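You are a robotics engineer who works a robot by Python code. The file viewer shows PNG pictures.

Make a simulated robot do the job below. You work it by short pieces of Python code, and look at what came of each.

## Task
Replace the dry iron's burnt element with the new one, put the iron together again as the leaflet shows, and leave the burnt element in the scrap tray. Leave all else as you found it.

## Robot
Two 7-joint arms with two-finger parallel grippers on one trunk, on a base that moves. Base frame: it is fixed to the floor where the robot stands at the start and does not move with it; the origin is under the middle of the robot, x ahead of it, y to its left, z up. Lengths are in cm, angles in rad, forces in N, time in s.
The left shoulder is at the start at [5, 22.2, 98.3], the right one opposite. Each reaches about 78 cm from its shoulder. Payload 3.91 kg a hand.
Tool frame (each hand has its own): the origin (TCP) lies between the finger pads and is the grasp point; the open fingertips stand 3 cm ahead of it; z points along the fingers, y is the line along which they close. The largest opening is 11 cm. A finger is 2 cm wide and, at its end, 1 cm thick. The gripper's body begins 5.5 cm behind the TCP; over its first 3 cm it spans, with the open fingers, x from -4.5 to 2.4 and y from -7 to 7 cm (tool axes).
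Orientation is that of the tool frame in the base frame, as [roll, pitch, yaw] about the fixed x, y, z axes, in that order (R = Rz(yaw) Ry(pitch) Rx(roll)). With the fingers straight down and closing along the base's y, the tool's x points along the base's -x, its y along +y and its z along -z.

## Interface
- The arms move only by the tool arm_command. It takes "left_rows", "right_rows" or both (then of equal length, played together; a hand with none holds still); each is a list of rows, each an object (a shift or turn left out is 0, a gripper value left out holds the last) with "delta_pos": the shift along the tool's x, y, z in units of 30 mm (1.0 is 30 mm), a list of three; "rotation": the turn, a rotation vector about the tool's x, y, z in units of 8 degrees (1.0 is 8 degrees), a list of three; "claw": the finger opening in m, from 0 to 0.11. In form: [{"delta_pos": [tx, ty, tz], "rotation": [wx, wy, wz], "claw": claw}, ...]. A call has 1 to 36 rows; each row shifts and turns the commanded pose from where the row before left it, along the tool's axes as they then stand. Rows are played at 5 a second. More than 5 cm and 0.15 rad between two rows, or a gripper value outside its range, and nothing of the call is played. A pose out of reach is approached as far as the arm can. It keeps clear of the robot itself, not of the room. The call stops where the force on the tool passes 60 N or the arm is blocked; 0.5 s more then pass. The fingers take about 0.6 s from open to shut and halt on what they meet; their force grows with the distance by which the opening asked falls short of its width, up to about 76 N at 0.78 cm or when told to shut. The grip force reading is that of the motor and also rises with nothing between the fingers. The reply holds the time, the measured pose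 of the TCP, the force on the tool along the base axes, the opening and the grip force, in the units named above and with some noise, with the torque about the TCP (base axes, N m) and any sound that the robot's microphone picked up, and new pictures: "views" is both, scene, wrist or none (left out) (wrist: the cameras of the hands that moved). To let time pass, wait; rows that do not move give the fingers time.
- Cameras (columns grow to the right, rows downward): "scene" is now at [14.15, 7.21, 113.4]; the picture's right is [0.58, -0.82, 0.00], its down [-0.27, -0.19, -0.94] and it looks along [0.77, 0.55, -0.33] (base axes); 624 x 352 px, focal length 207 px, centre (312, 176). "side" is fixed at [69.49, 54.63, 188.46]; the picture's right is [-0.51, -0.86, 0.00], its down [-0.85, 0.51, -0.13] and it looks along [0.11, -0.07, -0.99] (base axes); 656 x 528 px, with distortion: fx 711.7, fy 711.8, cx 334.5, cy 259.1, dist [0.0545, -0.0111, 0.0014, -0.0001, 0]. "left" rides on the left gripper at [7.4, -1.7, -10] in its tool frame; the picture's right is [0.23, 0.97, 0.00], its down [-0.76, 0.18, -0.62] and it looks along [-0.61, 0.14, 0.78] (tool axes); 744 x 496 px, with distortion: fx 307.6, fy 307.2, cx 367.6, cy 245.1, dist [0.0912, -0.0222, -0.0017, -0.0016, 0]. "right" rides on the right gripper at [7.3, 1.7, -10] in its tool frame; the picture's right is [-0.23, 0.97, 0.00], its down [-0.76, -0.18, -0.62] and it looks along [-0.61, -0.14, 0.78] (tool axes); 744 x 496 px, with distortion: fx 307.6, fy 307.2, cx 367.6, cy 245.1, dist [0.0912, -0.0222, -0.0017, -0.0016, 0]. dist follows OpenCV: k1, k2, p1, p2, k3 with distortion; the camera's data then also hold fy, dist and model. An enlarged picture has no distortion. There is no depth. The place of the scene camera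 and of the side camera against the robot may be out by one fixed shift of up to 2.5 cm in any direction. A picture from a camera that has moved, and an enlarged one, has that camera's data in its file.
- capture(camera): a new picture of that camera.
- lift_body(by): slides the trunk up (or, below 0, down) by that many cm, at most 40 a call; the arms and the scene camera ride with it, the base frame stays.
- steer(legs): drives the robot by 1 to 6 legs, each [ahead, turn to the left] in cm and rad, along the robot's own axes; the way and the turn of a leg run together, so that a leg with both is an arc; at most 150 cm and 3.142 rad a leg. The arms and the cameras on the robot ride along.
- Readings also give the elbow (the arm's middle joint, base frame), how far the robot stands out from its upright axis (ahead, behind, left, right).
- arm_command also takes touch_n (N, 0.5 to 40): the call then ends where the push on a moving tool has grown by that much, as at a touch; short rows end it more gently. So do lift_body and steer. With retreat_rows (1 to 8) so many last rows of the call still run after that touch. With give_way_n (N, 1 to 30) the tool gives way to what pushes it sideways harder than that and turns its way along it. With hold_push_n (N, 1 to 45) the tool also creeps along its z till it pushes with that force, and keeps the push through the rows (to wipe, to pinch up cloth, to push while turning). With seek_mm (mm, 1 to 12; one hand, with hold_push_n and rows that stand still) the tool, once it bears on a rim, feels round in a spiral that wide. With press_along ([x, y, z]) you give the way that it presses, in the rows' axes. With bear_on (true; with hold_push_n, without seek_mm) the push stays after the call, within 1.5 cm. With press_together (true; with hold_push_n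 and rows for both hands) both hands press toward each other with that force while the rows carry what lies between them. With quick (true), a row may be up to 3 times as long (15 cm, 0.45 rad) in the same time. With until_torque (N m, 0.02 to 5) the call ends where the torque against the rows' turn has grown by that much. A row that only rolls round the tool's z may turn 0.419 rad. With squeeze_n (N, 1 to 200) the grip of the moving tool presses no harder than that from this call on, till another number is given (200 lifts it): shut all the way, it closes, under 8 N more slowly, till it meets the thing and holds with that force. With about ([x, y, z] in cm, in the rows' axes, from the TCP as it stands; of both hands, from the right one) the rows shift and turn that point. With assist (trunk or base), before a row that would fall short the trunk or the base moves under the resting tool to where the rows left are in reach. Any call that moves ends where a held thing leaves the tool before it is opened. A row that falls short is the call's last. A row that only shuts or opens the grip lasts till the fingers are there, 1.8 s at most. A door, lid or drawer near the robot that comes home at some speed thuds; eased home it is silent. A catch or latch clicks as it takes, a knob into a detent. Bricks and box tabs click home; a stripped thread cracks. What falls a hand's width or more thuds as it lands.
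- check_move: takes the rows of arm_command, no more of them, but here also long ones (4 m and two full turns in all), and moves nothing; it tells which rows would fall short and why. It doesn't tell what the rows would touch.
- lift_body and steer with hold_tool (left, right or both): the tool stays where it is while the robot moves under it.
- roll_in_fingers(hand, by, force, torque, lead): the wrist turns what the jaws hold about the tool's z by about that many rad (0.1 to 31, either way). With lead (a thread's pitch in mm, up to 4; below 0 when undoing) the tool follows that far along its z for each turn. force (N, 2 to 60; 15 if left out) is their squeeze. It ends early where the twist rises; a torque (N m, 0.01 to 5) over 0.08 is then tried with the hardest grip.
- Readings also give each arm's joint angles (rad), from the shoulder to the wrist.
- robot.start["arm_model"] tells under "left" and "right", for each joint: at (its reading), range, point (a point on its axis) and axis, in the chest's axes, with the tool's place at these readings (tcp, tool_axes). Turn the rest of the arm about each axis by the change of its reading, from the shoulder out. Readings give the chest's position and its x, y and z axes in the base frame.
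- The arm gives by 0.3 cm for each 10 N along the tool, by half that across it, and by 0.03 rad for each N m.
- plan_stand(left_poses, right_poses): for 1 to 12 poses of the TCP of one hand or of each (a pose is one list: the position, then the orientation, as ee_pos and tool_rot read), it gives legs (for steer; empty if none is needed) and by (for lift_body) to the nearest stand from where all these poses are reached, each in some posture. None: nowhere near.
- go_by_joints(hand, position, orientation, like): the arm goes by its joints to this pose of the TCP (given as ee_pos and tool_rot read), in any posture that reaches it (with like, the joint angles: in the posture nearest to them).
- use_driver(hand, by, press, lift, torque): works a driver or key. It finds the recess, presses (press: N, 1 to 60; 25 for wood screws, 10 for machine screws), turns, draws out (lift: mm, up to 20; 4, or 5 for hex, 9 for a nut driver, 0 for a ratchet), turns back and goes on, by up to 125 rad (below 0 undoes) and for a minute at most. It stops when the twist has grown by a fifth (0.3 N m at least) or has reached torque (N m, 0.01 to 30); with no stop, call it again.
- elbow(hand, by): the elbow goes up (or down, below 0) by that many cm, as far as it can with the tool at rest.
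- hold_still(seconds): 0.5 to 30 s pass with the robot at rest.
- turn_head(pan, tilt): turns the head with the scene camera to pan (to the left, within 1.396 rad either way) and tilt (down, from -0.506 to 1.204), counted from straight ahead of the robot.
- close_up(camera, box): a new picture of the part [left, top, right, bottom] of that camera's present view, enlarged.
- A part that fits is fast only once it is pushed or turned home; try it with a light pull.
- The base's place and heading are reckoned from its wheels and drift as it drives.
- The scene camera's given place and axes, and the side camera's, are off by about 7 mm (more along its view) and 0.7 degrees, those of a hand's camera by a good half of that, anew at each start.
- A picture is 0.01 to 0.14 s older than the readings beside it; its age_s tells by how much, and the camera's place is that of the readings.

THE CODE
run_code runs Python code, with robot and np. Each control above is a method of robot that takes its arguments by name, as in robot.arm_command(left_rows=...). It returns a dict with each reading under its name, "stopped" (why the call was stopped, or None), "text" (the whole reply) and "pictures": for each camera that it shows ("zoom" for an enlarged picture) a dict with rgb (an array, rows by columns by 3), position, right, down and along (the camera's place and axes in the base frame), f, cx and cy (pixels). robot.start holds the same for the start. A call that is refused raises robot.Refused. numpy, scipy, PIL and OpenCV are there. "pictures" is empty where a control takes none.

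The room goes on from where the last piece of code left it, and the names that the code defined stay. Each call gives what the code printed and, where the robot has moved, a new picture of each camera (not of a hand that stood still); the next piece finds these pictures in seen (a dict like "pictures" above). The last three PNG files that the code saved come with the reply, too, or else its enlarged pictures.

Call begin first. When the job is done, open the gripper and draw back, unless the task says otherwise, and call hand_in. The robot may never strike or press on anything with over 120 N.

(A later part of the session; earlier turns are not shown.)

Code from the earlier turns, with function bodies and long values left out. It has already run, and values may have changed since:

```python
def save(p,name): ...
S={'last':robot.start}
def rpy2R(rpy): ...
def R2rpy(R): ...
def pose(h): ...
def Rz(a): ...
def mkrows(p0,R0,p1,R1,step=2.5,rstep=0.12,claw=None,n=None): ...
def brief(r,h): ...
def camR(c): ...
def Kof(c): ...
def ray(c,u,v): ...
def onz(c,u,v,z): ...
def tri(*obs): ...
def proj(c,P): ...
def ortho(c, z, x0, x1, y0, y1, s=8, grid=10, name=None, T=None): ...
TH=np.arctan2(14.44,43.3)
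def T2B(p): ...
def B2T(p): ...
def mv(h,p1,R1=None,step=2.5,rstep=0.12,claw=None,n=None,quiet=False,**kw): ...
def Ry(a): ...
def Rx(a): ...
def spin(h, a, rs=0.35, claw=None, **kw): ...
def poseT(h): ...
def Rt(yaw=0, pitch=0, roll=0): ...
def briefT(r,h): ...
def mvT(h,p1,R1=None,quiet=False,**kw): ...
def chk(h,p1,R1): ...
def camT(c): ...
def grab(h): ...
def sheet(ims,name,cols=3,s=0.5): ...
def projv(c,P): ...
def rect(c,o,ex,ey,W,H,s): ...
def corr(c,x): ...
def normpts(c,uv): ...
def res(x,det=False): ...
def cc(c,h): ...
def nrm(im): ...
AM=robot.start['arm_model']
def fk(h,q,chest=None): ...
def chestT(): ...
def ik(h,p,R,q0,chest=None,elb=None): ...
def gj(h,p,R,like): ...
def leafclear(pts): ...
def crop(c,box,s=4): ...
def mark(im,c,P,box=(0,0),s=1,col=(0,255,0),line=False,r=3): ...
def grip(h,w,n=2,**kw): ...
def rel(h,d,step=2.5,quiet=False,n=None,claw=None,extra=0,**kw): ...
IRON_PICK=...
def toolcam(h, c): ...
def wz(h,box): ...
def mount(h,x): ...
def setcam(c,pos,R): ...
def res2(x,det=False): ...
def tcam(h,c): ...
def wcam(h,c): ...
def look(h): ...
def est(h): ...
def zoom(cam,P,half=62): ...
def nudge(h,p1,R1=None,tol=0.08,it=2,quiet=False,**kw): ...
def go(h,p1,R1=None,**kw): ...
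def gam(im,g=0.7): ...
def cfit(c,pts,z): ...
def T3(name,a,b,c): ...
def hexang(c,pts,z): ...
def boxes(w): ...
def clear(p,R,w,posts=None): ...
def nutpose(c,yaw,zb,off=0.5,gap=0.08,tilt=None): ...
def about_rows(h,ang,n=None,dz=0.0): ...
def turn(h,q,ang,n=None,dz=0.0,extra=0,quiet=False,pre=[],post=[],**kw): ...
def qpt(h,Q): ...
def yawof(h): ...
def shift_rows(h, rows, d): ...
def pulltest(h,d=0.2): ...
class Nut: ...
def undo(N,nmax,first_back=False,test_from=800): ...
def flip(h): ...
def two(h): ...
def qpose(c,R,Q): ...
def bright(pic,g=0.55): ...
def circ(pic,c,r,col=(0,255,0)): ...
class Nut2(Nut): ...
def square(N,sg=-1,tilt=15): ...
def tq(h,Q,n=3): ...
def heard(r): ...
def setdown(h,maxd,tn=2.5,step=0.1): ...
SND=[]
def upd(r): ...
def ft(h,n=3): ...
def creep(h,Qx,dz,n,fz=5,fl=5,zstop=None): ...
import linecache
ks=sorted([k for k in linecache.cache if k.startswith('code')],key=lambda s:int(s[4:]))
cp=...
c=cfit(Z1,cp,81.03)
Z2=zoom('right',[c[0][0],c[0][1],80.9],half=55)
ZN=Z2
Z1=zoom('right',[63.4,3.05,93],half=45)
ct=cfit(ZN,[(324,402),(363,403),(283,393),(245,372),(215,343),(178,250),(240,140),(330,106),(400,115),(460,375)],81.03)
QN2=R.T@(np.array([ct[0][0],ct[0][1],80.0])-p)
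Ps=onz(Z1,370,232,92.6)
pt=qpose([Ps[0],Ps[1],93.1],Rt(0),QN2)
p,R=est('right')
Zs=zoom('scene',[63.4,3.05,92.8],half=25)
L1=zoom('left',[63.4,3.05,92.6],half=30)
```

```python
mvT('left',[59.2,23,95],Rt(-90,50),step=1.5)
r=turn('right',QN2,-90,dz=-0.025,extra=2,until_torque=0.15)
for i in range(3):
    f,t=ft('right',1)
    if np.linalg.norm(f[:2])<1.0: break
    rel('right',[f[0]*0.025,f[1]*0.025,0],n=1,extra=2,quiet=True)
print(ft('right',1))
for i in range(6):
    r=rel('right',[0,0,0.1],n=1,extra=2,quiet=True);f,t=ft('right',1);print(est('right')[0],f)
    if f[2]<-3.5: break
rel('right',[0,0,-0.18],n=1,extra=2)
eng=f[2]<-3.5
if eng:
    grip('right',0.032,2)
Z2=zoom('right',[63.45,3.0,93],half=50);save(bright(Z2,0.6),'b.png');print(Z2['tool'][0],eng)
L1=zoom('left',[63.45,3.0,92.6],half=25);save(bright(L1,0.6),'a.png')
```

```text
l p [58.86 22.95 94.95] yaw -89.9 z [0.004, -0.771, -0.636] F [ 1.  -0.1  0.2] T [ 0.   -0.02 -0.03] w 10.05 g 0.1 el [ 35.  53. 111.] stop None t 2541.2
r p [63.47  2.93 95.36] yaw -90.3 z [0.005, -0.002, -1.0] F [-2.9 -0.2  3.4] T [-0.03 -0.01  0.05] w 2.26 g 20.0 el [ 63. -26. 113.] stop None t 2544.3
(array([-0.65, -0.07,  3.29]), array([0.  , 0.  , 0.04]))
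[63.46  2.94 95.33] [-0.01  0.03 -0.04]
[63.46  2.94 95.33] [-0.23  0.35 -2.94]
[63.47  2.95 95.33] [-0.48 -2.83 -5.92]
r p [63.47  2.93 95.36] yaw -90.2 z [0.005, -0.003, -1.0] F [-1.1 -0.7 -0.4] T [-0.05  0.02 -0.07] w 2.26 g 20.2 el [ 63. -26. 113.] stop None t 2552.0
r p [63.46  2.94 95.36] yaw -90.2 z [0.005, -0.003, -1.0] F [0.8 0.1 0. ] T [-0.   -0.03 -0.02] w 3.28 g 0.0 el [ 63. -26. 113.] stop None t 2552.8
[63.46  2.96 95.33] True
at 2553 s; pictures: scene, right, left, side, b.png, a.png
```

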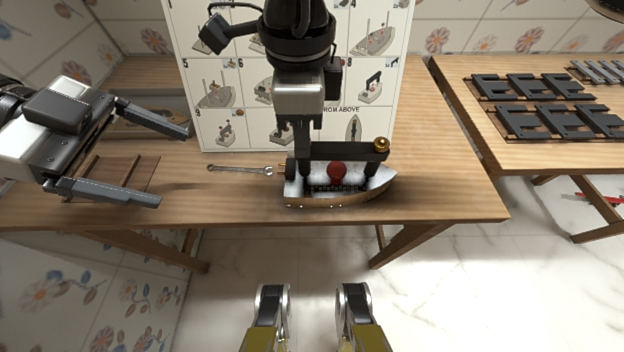

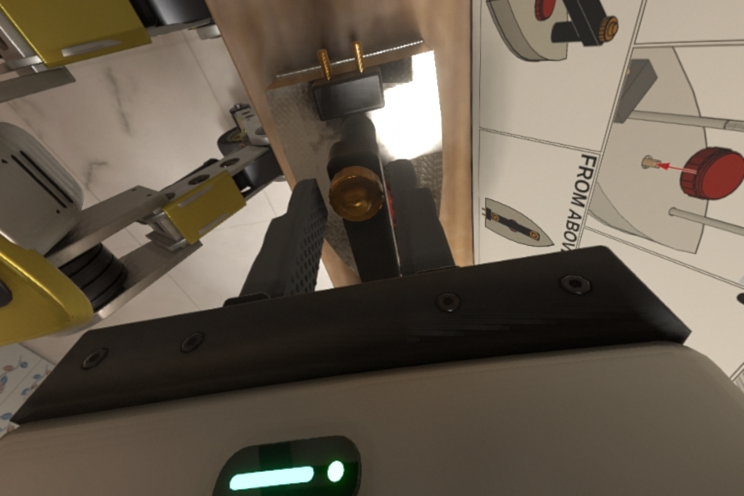

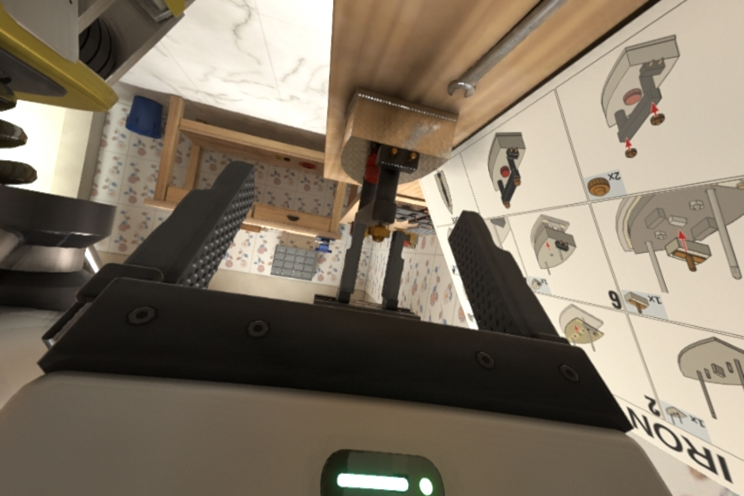

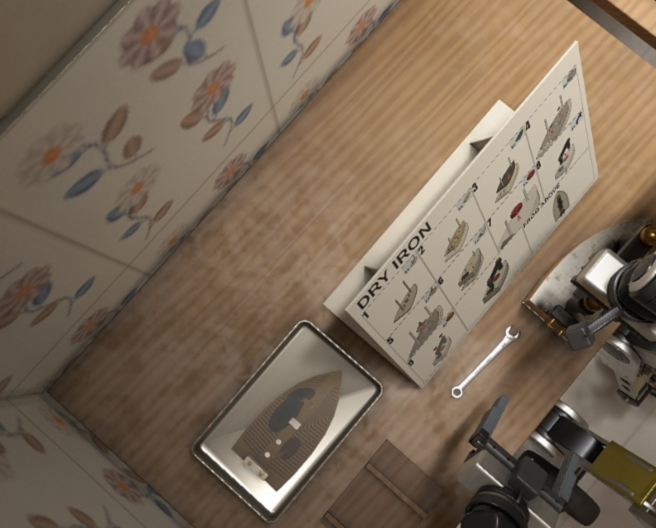

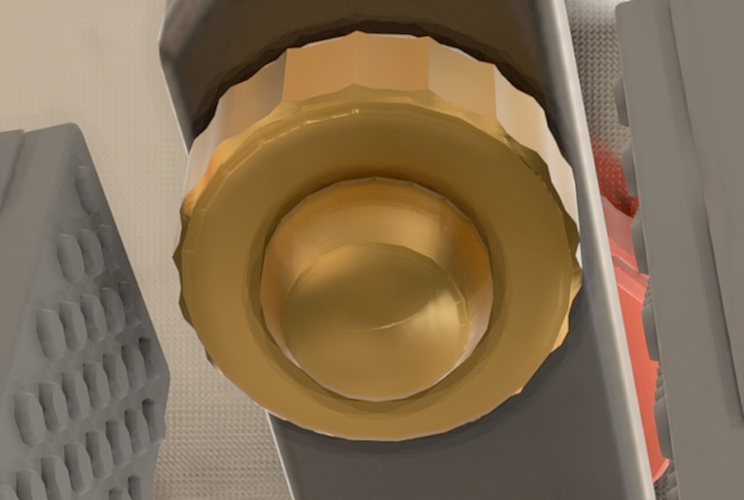

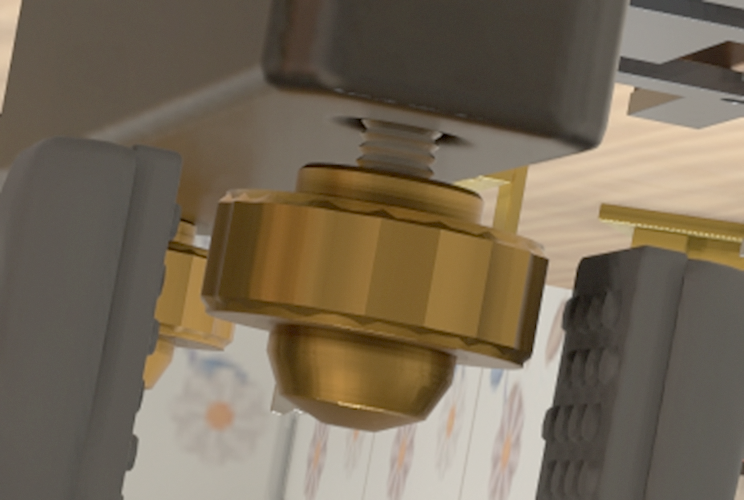

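```python
c=cfit(Z2,[(357,108),(268,130),(455,122),(190,262),(566,262),(378,438),(262,402),(495,400)],93.22);print(c)
nudge('right',np.array([c[0][0],c[0][1],95.45]),Rt(-60),tol=0.06,it=2)
r=upd(robot.roll_in_fingers(hand='right',by=12.5,force=15,lead=1.0));briefT(r,'right')
L1=zoom('left',[63.45,3.0,92.6],half=25);save(bright(L1,0.6),'a.png')
Z2=zoom('right',[63.45,3.0,93],half=50);save(bright(Z2,0.6),'b.png');print(Z2['tool'][0])
```

```text
(array([63.47,  2.9 , 93.22]), np.float64(1.151), 0.012)
r p [63.5   3.   95.51] yaw -60.1 z [0.001, 0.001, -1.0] F [-0.1 -0.8  0. ] T [-0.04  0.01  0.02] w 3.28 g 0.2 el [ 63. -26. 113.] stop None t 2555.3
   est [63.46  2.96 95.43]
r p [63.43  3.03 95.28] yaw 123.7 z [-0.005, -0.0, -1.0] F [-0.1 -0.7  0.3] T [0.01 0.01 0.02] w 3.8 g 0.2 el [ 63. -26. 113.] stop None t 2593.1
   >> fingers rolled: 12.497
   >> strokes: 5
[63.4   3.12 95.28]
at 2593 s; pictures: scene, right, side, a.png, b.png
```

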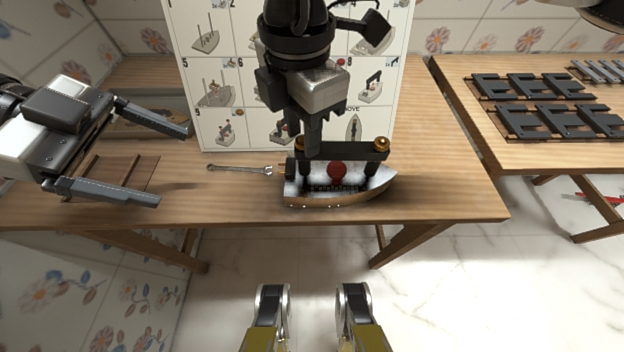

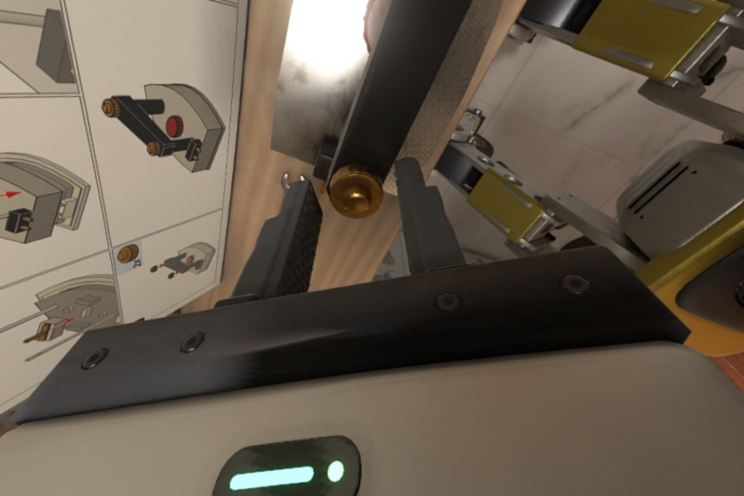

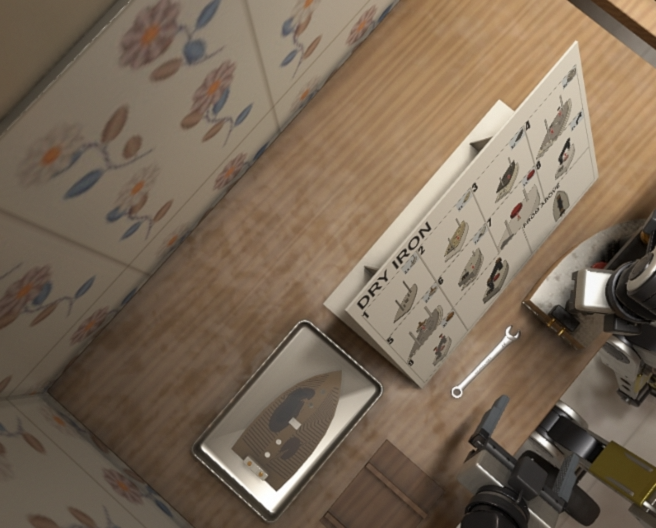

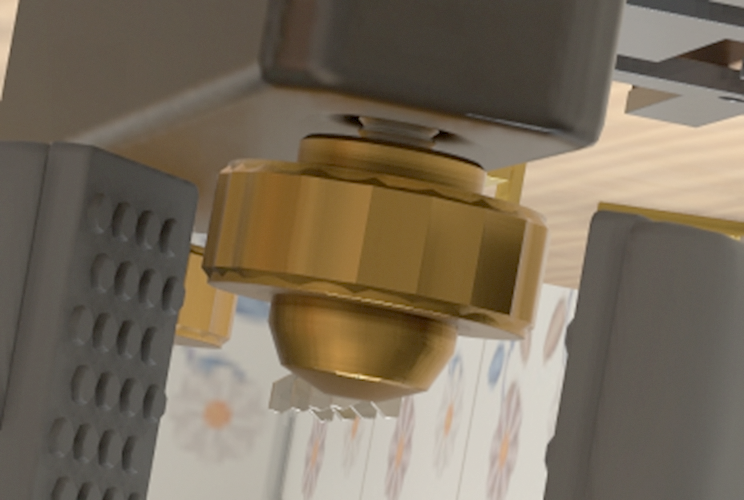

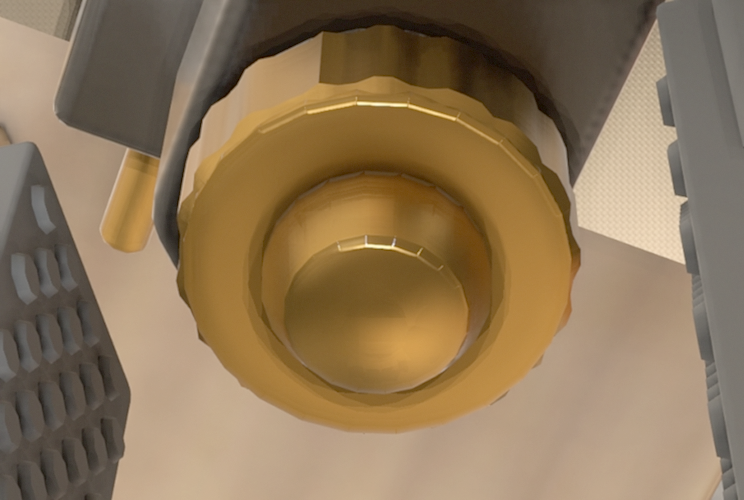

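```python
r=upd(robot.roll_in_fingers(hand='right',by=15,force=15,lead=1.0));briefT(r,'right')
L1=zoom('left',[63.45,3.0,92.4],half=25);save(bright(L1,0.6),'a.png')
print(r['right_joint angles'],SND)
```

```text
r p [63.37  3.01 95.18] yaw -97.8 z [0.001, -0.007, -1.0] F [ 1.   0.3 -0.4] T [ 0.03  0.01 -0.01] w 3.78 g 0.1 el [ 63. -25. 110.] stop it turns too hard, or the strokes slip, at about 0.33 N m t 2669.7
   >> fingers rolled: 14.12
   >> strokes: 9
   >> stopped: it turns too hard, or the strokes slip, at about 0.33 N m
[1.56, 0.223, -1.438, 1.869, -1.541, 1.705, 0.209] [(1936.7, 'heard: snap, pop'), (2047.3, 'heard: pop'), (2114.8, 'heard: snap'), (2234.5, 'heard: snap')]
at 2670 s; pictures: scene, right, side, a.png
```

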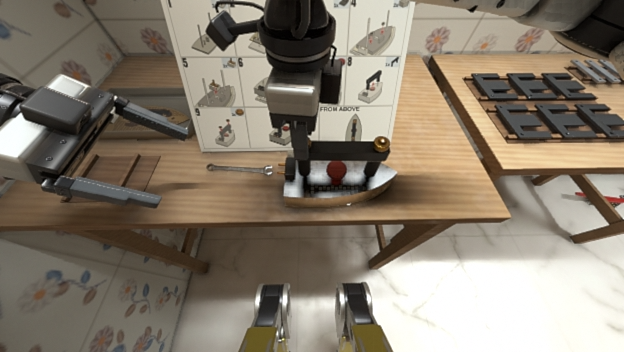

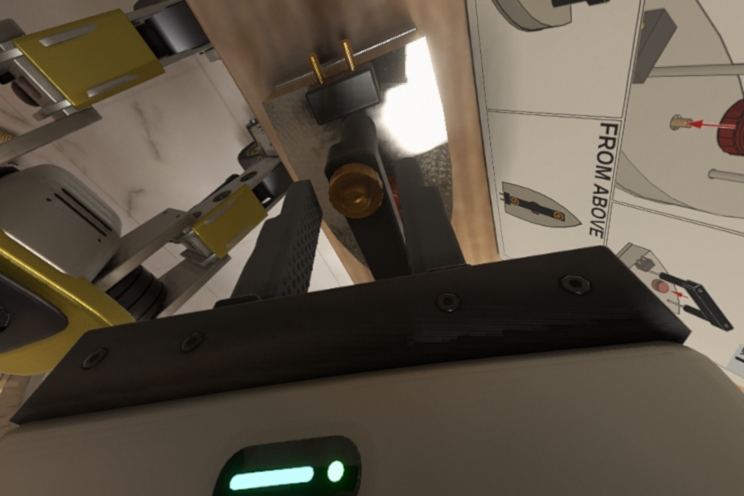

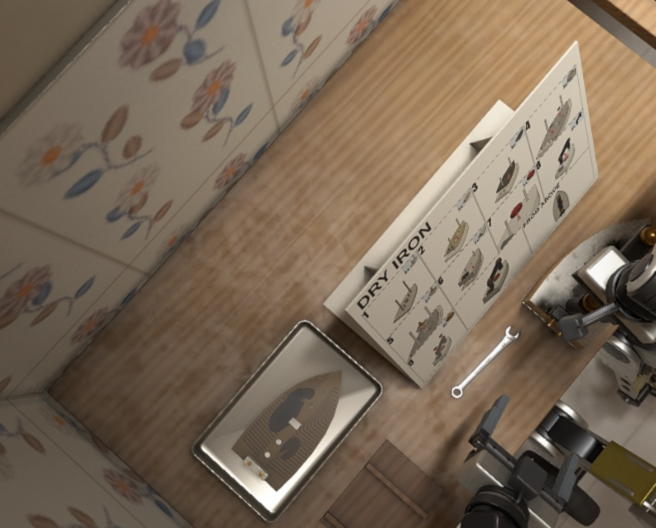

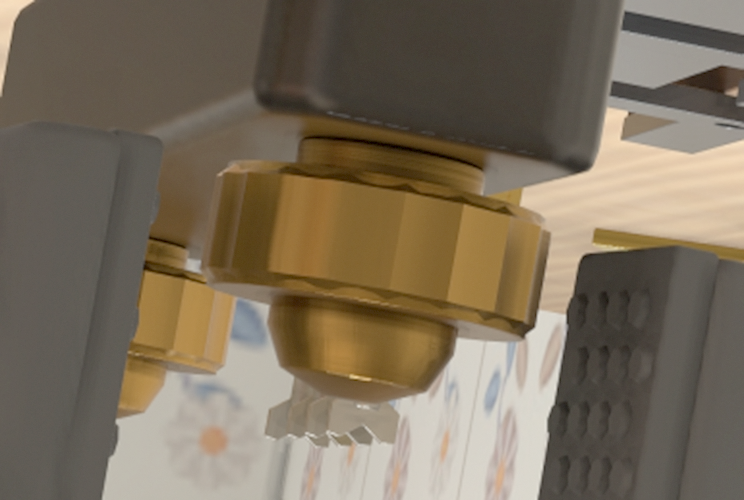

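```python
rel('right',[0,0,7],step=1.5)
mvT('right',[52,-28,104],Rt(-60),step=2.5,claw=0.05)
Zs=zoom('scene',[63.3,-2.5,87],half=75);save(bright(Zs,0.8),'a.png')
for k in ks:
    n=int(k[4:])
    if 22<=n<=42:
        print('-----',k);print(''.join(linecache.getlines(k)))
```

```text
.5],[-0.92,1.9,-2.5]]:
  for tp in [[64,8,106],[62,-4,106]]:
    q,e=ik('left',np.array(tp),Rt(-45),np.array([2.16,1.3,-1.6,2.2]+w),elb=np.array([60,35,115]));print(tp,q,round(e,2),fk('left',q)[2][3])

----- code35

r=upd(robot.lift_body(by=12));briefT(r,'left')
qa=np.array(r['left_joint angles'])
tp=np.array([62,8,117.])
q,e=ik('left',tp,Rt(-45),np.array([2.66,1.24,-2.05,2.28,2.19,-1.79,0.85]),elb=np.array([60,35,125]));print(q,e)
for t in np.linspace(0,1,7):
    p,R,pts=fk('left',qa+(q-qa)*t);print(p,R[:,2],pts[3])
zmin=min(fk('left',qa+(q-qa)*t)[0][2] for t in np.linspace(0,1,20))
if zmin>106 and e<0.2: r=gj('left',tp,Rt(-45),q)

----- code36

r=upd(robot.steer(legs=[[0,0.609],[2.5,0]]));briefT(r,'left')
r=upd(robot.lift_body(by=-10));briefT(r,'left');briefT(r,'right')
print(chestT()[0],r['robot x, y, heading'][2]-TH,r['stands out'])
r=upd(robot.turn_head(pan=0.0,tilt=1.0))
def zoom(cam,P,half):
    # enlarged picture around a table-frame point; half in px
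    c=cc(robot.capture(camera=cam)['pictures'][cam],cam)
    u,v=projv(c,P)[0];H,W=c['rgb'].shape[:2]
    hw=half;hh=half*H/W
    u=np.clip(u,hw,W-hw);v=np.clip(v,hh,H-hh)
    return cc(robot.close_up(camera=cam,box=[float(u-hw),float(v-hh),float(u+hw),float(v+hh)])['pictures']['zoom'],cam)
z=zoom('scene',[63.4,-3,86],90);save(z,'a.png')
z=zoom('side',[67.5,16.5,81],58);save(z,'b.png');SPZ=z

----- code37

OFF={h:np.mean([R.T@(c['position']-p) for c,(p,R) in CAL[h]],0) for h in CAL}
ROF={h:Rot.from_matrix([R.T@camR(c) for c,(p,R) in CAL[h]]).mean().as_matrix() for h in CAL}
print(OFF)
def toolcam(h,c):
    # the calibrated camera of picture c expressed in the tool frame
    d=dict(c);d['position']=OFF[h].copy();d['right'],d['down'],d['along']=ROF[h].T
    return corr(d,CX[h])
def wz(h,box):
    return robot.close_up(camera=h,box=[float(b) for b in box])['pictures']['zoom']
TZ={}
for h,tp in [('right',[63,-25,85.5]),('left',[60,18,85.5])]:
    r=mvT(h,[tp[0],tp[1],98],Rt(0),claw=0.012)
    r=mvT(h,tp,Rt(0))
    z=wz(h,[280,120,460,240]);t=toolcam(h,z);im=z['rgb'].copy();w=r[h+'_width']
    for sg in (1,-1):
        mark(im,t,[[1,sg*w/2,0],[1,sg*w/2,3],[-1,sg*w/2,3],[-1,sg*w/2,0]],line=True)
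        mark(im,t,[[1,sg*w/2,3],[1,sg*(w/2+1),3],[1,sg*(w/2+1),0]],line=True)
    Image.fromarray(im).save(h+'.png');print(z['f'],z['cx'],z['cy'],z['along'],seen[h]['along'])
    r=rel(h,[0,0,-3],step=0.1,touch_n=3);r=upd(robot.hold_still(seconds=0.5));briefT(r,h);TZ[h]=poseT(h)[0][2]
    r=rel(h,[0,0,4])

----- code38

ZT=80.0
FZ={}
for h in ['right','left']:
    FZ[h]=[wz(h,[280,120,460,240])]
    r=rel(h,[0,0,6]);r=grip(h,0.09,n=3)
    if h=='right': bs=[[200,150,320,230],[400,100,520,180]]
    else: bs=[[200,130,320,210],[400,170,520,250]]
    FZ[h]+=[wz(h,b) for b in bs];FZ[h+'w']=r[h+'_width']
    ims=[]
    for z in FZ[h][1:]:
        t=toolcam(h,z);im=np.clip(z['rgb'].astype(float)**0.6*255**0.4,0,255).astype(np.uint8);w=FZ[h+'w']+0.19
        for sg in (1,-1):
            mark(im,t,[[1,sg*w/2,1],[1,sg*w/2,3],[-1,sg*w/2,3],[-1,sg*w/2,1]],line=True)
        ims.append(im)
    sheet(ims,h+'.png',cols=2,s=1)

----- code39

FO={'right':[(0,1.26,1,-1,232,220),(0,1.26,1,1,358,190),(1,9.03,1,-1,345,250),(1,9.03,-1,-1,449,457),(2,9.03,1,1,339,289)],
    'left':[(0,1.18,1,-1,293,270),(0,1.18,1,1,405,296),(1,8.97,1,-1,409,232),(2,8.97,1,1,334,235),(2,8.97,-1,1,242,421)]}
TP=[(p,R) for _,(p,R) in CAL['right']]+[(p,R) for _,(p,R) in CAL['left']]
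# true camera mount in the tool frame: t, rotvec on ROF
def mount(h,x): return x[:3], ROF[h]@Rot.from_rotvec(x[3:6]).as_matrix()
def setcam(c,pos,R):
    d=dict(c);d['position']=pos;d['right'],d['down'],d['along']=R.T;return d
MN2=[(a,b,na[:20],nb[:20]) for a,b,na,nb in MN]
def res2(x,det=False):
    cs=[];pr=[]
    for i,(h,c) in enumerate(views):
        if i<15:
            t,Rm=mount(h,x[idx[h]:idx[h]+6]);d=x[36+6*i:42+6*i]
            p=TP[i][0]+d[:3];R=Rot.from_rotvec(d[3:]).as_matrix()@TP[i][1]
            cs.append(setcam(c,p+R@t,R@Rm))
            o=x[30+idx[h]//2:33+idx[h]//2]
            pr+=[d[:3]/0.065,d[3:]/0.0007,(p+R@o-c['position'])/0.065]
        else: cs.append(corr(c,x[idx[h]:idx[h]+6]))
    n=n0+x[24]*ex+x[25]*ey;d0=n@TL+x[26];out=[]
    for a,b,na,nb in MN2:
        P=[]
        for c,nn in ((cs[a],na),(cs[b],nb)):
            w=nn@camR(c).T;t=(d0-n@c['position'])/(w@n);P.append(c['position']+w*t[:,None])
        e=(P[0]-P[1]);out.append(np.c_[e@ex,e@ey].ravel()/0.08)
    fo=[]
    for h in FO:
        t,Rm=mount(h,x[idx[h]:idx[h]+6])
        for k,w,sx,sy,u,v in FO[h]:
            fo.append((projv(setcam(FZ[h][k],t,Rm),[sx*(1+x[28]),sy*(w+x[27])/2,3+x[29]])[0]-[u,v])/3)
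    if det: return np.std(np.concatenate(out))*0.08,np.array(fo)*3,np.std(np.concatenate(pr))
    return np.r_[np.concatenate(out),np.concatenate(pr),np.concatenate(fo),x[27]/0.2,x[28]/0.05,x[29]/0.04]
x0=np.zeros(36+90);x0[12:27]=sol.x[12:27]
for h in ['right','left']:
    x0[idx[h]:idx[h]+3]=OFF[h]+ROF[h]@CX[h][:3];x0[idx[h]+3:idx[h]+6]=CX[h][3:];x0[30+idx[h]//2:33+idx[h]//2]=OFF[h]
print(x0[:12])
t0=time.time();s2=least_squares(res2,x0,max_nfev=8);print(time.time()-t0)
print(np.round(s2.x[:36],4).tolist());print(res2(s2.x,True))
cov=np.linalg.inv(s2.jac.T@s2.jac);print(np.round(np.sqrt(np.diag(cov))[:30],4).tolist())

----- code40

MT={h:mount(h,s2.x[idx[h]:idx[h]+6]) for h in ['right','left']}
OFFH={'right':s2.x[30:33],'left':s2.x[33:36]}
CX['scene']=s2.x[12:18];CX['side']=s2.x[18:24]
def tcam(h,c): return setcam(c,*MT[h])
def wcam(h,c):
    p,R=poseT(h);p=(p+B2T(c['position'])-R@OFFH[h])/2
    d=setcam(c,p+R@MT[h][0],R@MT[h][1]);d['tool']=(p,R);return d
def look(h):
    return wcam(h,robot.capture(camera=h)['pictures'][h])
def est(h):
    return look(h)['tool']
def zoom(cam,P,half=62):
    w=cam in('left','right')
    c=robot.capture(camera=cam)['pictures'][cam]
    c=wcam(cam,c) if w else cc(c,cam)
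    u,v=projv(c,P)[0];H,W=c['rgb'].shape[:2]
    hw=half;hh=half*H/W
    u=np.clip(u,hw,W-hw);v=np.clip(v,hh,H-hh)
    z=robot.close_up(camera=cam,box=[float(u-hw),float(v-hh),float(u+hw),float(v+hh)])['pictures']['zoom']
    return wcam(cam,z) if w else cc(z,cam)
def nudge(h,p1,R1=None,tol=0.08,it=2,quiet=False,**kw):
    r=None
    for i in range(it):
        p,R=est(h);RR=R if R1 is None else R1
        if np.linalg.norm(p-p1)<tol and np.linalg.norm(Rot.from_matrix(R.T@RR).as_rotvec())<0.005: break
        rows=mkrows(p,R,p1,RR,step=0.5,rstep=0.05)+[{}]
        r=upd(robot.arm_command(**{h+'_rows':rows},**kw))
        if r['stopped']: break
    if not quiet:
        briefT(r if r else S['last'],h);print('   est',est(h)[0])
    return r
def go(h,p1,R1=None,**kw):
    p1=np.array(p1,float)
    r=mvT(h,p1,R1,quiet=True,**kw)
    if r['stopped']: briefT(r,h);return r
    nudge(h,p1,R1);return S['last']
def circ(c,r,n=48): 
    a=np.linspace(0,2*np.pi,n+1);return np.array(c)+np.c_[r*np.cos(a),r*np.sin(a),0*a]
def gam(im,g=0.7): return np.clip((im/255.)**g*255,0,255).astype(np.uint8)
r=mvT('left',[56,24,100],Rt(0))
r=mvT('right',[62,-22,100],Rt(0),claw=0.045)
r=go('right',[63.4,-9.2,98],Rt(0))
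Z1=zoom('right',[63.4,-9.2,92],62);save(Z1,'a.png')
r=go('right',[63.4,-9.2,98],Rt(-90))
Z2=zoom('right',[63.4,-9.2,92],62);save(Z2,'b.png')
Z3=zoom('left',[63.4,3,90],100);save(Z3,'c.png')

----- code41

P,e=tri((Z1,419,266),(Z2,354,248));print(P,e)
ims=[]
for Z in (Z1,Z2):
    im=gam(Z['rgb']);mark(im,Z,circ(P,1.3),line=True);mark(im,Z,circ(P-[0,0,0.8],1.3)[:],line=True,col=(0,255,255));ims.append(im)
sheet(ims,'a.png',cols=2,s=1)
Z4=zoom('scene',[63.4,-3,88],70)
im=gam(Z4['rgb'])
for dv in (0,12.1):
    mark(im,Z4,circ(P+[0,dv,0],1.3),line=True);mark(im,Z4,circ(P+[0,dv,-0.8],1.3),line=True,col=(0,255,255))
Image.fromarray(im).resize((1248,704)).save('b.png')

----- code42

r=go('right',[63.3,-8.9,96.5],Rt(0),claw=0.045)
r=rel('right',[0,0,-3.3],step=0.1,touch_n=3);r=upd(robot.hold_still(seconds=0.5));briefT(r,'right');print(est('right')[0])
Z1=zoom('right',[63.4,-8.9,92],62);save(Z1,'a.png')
at 2674 s; pictures: scene, right, side, a.png
```

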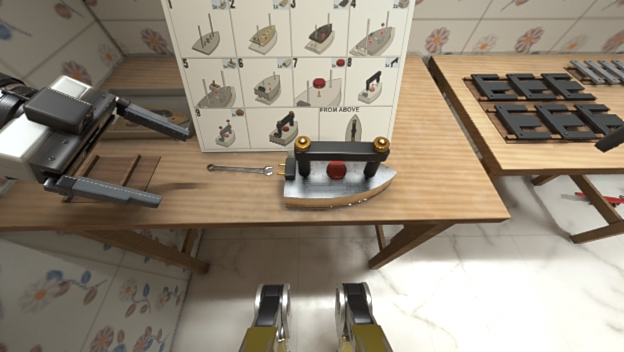

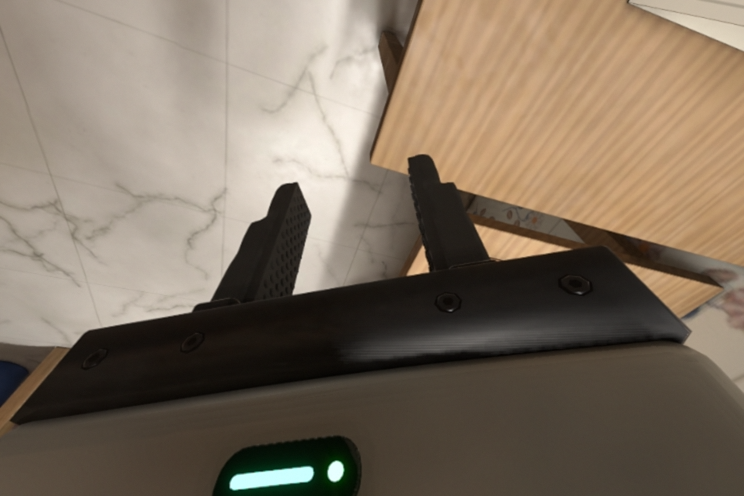

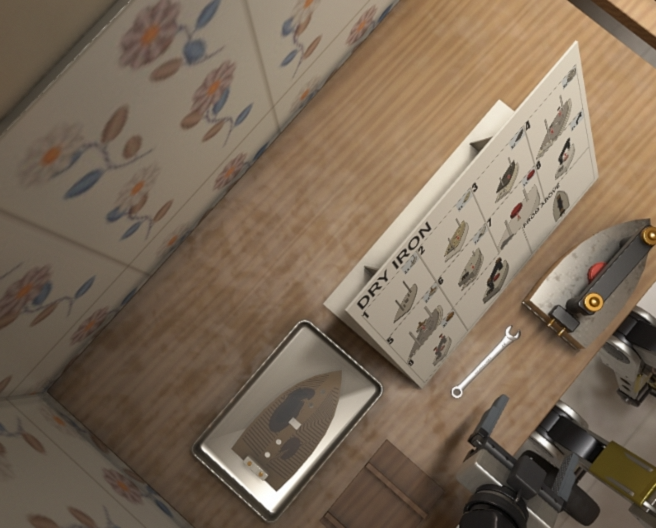

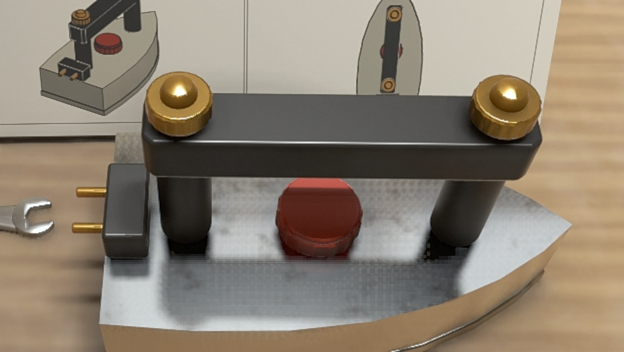

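```python
mvT('left',[59,24,102],Rt(-90,20),step=2.5,claw=0.05)
mvT('left',[62,8,103],Rt(-91.5),step=2.5)
go('left',[63.25,-2.1,100],Rt(-91.5),step=2)
Z1=zoom('left',[63.45,3,92.9],half=45);Z2=zoom('left',[63.05,-9,92.9],half=45)
save(bright(Z1,0.7),'a.png');save(bright(Z2,0.7),'b.png')
qa=np.array(S['last']['left_joint angles']);print(qa,chestT()[0],S['last']['robot x, y, heading'][2]-TH,S['last']['stands out'],S['last']['trunk travel left (down, up)'])
print(IRON_PICK, np.array(AM['left']['range']).round(2).tolist())
q=qa
for cz,tp in [(122,[66,-10,120]),(122,[76,10,120]),(122,[88,20,120]),(122,[100,26,120]),(118,[102,26,110]),(114,[103.5,26.2,100]),(114,[103.9,26.2,90.6])]:
    ch=(np.array([33.6,1.4,cz]),Rz(-0.574))
    q,e=ik('left',np.array(tp,float),Rt(-90),q,ch);pts=fk('left',q,ch)[2]
    print(cz,tp,q,round(e,2),pts[3],round(leafclear(pts),1))
```

```text
l p [ 59.05  24.09 102.  ] yaw -90.2 z [0.003, -0.341, -0.94] F [-0.1  0.1  0.1] T [ 0.03 -0.   -0.04] w 7.41 g 0.1 el [ 43.  52. 109.] stop None t 2676.3
l p [ 62.04   7.9  102.84] yaw -91.3 z [-0.004, -0.003, -1.0] F [-0.3 -0.1 -0.4] T [-0.01 -0.01 -0.03] w 5.01 g 0.2 el [ 61.  36. 116.] stop None t 2678.3
l p [63.14 -2.1  99.8 ] yaw -91.3 z [-0.005, 0.004, -1.0] F [-0.8 -0.1  0.1] T [ 0.02  0.03 -0.01] w 5.01 g 0.1 el [ 64.  26. 115.] stop None t 2681.2
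   est [63.26 -2.23 99.83]
[ 1.71  0.16 -1.43  1.79  1.75 -1.7   0.06] [ 29.17   1.46 110.58] -0.007889116125005813 [40.3, 29.3, 30.3, 58.1] [-34.6, 13.6]
(array([103.87,  25.57,  90.56]), array([[-0.,  1., -0.],
       [ 1.,  0.,  0.],
       [ 0., -0., -1.]])) [[-1.15, 2.97], [-0.4, 2.57], [-2.57, 2.57], [0.03, 2.51], [-2.86, 2.86], [-2.01, 2.01], [-3.0, 3.0]]
122 [66, -10, 120] [ 1.9   0.53 -1.33  1.96  2.   -1.82  0.52] 0.0 [ 78.19  14.93 131.04] 25.7
122 [76, 10, 120] [ 1.96  1.28 -1.36  2.12  2.   -2.   -0.05] 0.0 [ 72.93  35.75 126.33] 25.7
122 [88, 20, 120] [ 2.42  1.4  -1.96  1.69  1.77 -2.   -0.69] 0.0 [ 69.95  38.89 126.73] 27.1
122 [100, 26, 120] [ 2.26  1.15 -2.02  0.97  1.68 -1.88 -1.22] 0.0 [ 73.59  33.51 130.08] 26.9
118 [102, 26, 110] [ 2.12  1.16 -2.04  0.94  1.72 -1.72 -1.25] 0.0 [ 74.41  33.08 124.3 ] 19.9
114 [103.5, 26.2, 100] [ 1.96  1.14 -2.05  0.89  1.77 -1.58 -1.29] 0.0 [ 75.29  32.29 118.47] 12.6
114 [103.9, 26.2, 90.6] [ 1.73  1.13 -2.07  0.86  1.86 -1.35 -1.31] 0.0 [ 76.1   31.48 115.31] 7.1
at 2681 s; pictures: scene, left, side, a.png, b.png
```

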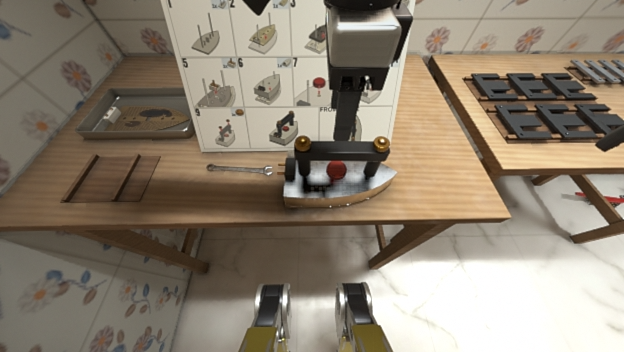

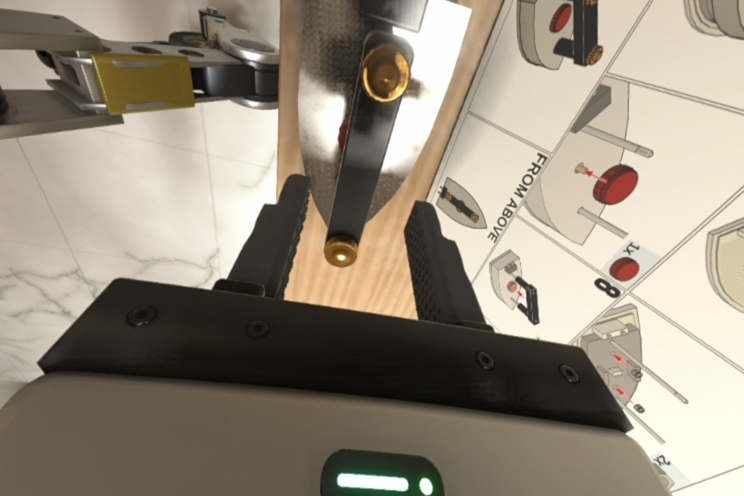

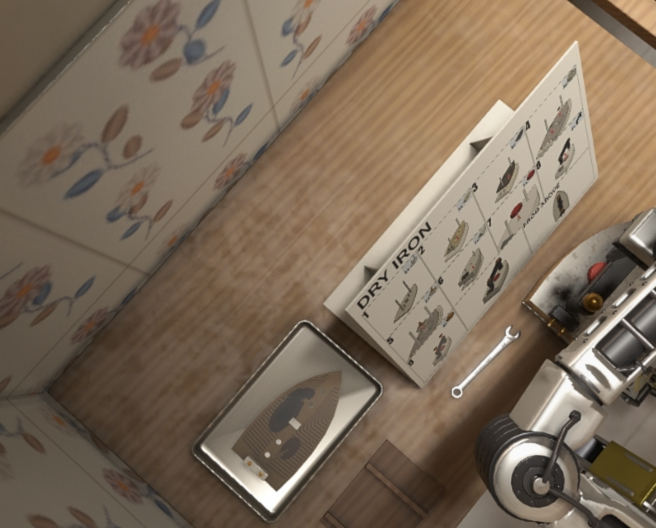

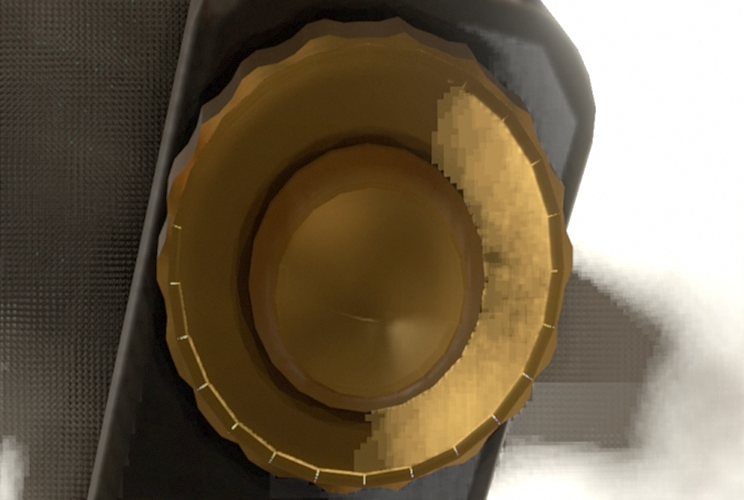

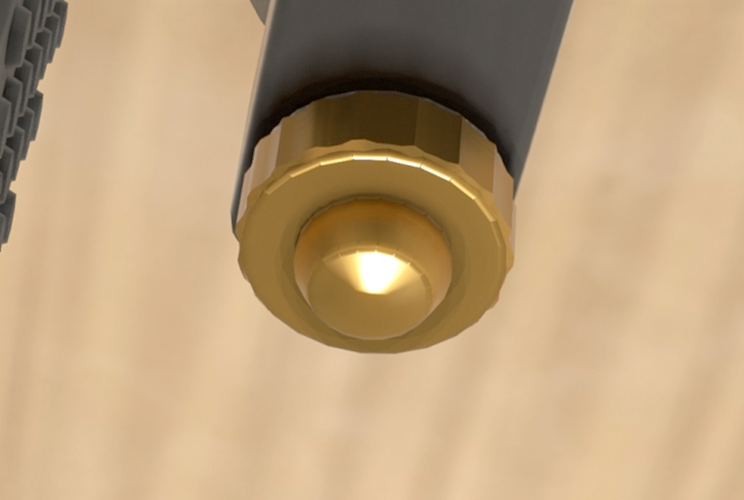

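```python
a=onz(Z1,365,262,92.85);b=onz(Z2,374,254,92.85);d=a-b;iy=np.degrees(np.arctan2(-d[0],d[1]));print(a,b,iy)
hc=(a+b)/2;g=hc+0.9*d/np.linalg.norm(d)
go('left',[g[0],g[1],90.6],Rt(-90+iy),step=1,touch_n=5)
grip('left',0.034);grip('left',0.0,squeeze_n=20);grip('left',0.0,squeeze_n=200)
IP2=est('left');print(IP2[0],yawof('left'))
r=rel('left',[0,0,2.5],step=0.4,extra=3)
print(ft('left'),SND)
```

```text
[63.44  2.9  92.85] [63.09 -9.08 92.85] -1.6589470561275443
l p [63.23 -2.09 90.54] yaw -91.4 z [-0.008, 0.004, -1.0] F [0.5 0.5 1.2] T [0.03 0.01 0.  ] w 5.01 g 0.1 el [ 64.  26. 110.] stop None t 2686.3
   est [63.3  -2.17 90.54]
l p [63.23 -2.09 90.54] yaw -91.4 z [-0.008, 0.004, -1.0] F [-0.4  0.7  0.9] T [0.03 0.01 0.  ] w 3.62 g 0.1 el [ 64.  26. 110.] stop None t 2687.7
l p [63.23 -2.09 90.54] yaw -91.4 z [-0.005, 0.004, -1.0] F [-0.   0.2  0.3] T [-0.02 -0.03  0.  ] w 2.56 g 23.0 el [ 64.  26. 110.] stop None t 2689.1
l p [63.23 -2.09 90.54] yaw -91.4 z [-0.005, 0.004, -1.0] F [ 0.7 -0.7  0. ] T [ 0.01 -0.    0.01] w 2.54 g 72.5 el [ 64.  26. 110.] stop None t 2689.6
[63.32 -2.17 90.55] -91.35579416347525
l p [63.31 -2.   93.14] yaw -91.4 z [-0.006, 0.006, -1.0] F [  0.8  -0.7 -24.8] T [ 0.07  0.02 -0.02] w 2.53 g 73.0 el [ 64.  27. 111.] stop None t 2692.5
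(array([ -0.06,   0.1 , -25.41]), array([ 0.03,  0.01, -0.02])) [(1936.7, 'heard: snap, pop'), (2047.3, 'heard: pop'), (2114.8, 'heard: snap'), (2234.5, 'heard: snap')]
at 2694 s; pictures: scene, left, side
```

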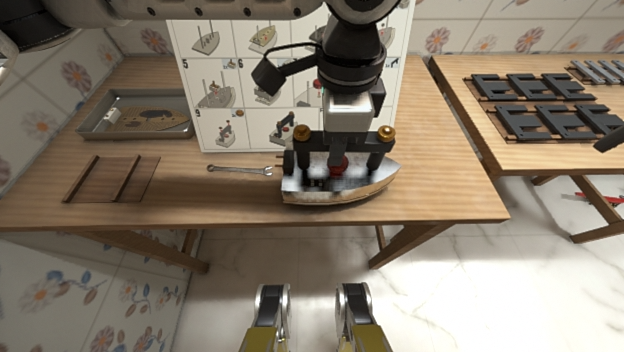

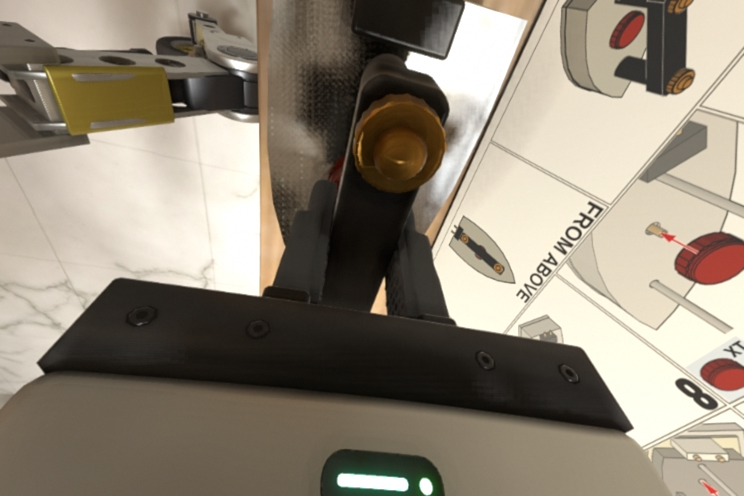

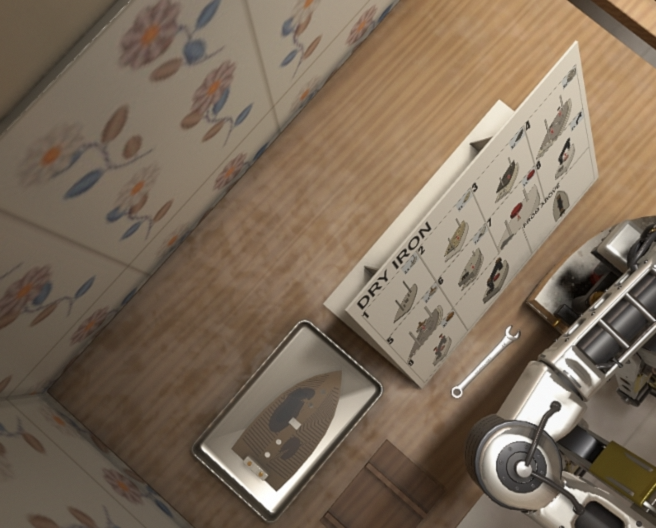

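```python
mvT('left',[64,0,109],Rt(-90),step=1.0)
r=upd(robot.lift_body(by=11));briefT(r,'left');print(chestT()[0],r['left_joint angles'])
mvT('right',[48,-28,112],Rt(-60),step=2.5)
r=upd(robot.steer(legs=[[4.4,0],[0,-0.566]]));briefT(r,'left');briefT(r,'right')
print(chestT()[0],r['robot x, y, heading'][2]-TH,r['left_joint angles'],r['stands out'])
r=upd(robot.turn_head(pan=0.7,tilt=0.6))
print(chk('left',[76,10,120],Rt(-90)))
```

```text
l p [ 63.95  -0.01 108.8 ] yaw -90.6 z [0.005, 0.001, -1.0] F [ -1.5  -1.2 -25.4] T [0.06 0.04 0.01] w 2.53 g 72.5 el [ 62.  28. 121.] stop None t 2697.6
l p [ 64.03   0.04 119.75] yaw -90.3 z [-0.003, 0.001, -1.0] F [ -0.2   0.8 -26.1] T [ 0.09 -0.01  0.01] w 2.53 g 72.6 el [ 62.  28. 133.] stop None t 2699.5
[ 29.5    1.41 121.56] [1.941, 0.22, -1.393, 1.7, 1.97, -1.766, -0.021]
r p [ 51.1  -28.12 114.4 ] yaw -60.0 z [-0.002, 0.005, -1.0] F [ 0.6 -0.  -0.1] T [-0.02 -0.    0.  ] w 4.98 g 0.1 el [ 36. -50. 123.] stop None t 2700.7
   >> right hand out of reach, approached as far as the arm can: row 1 (row 1: joint 4 at its end (1 is at the shoulder); short by 0.4 cm and 0.0 rad)
l p [ 62.15 -18.53 119.92] yaw -122.9 z [-0.002, -0.001, -1.0] F [  0.1  -0.8 -25.4] T [0.08 0.02 0.  ] w 2.53 g 73.0 el [ 75.   6. 133.] stop None t 2712.9
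r p [ 36.15 -35.24 114.39] yaw -92.4 z [0.004, 0.004, -1.0] F [ 0.3 -0.  -0.6] T [ 0.02  0.02 -0.03] w 4.98 g 0.0 el [ 11. -46. 123.] stop None t 2712.9
[ 33.63   1.35 121.43] -0.5698891161250058 [1.943, 0.218, -1.393, 1.698, 1.97, -1.766, -0.021] [40.4, 29.3, 32.2, 58.2]
every row is in reach
at 2714 s; pictures: scene, right, left, side
```

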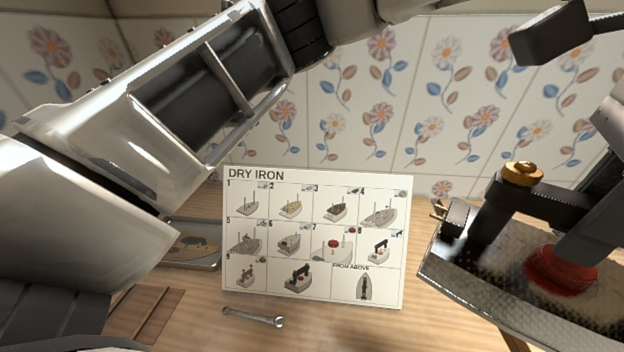

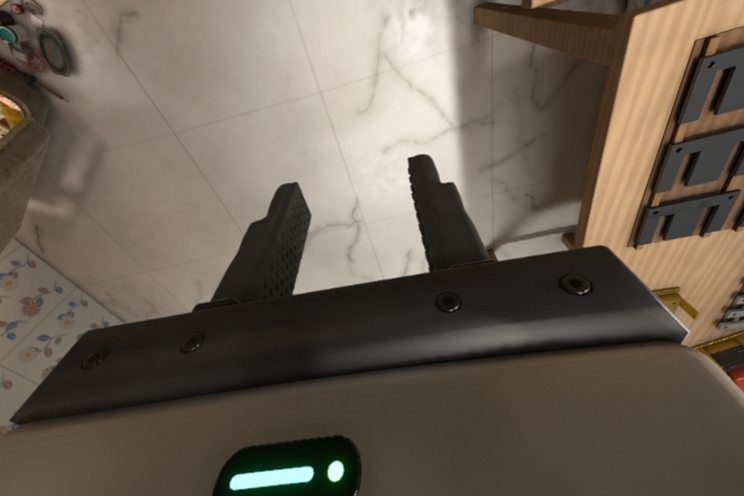

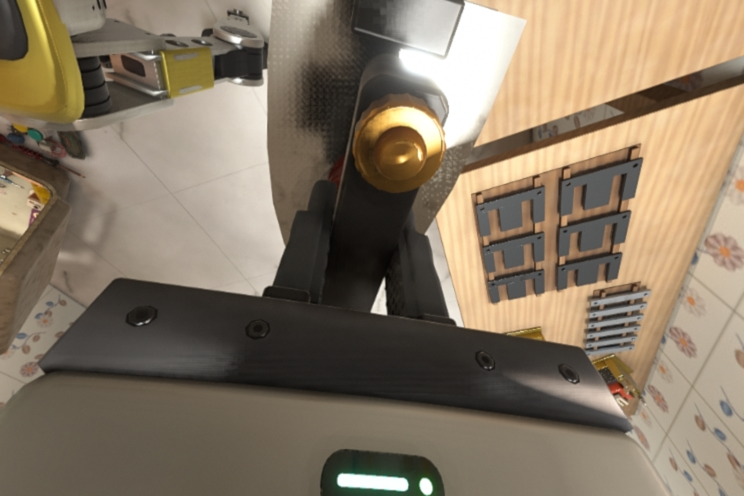

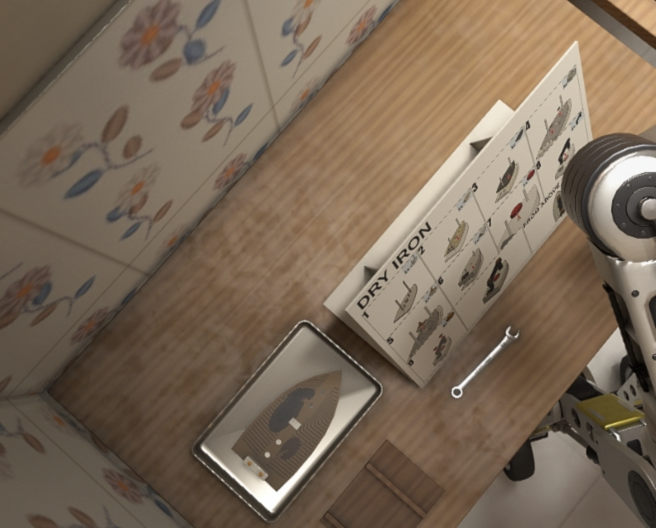

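```python
r=upd(robot.lift_body(by=1.2))
print(chk('left',[75,3,121],Rt(-95)))
r=mvT('left',[75,3,121],Rt(-95),step=1.2,rstep=0.06);print(r['left_joint angles'],chestT()[0])
print(chk('left',[88,17,121],Rt(-90)))
print(chk('left',[100,26,121],Rt(-90)))
```

```text
every row is in reach
l p [ 75.08   3.14 120.96] yaw -95.3 z [-0.001, -0.002, -1.0] F [  0.3   0.1 -25.2] T [ 0.07  0.02 -0.02] w 2.53 g 72.4 el [ 76.  30. 130.] stop None t 2720.3
[2.014, 1.044, -1.447, 2.046, 2.019, -1.902, 0.002] [ 33.71   1.52 122.42]
every row is in reach
every row is in reach
at 2720 s; pictures: scene, right, left, side
```

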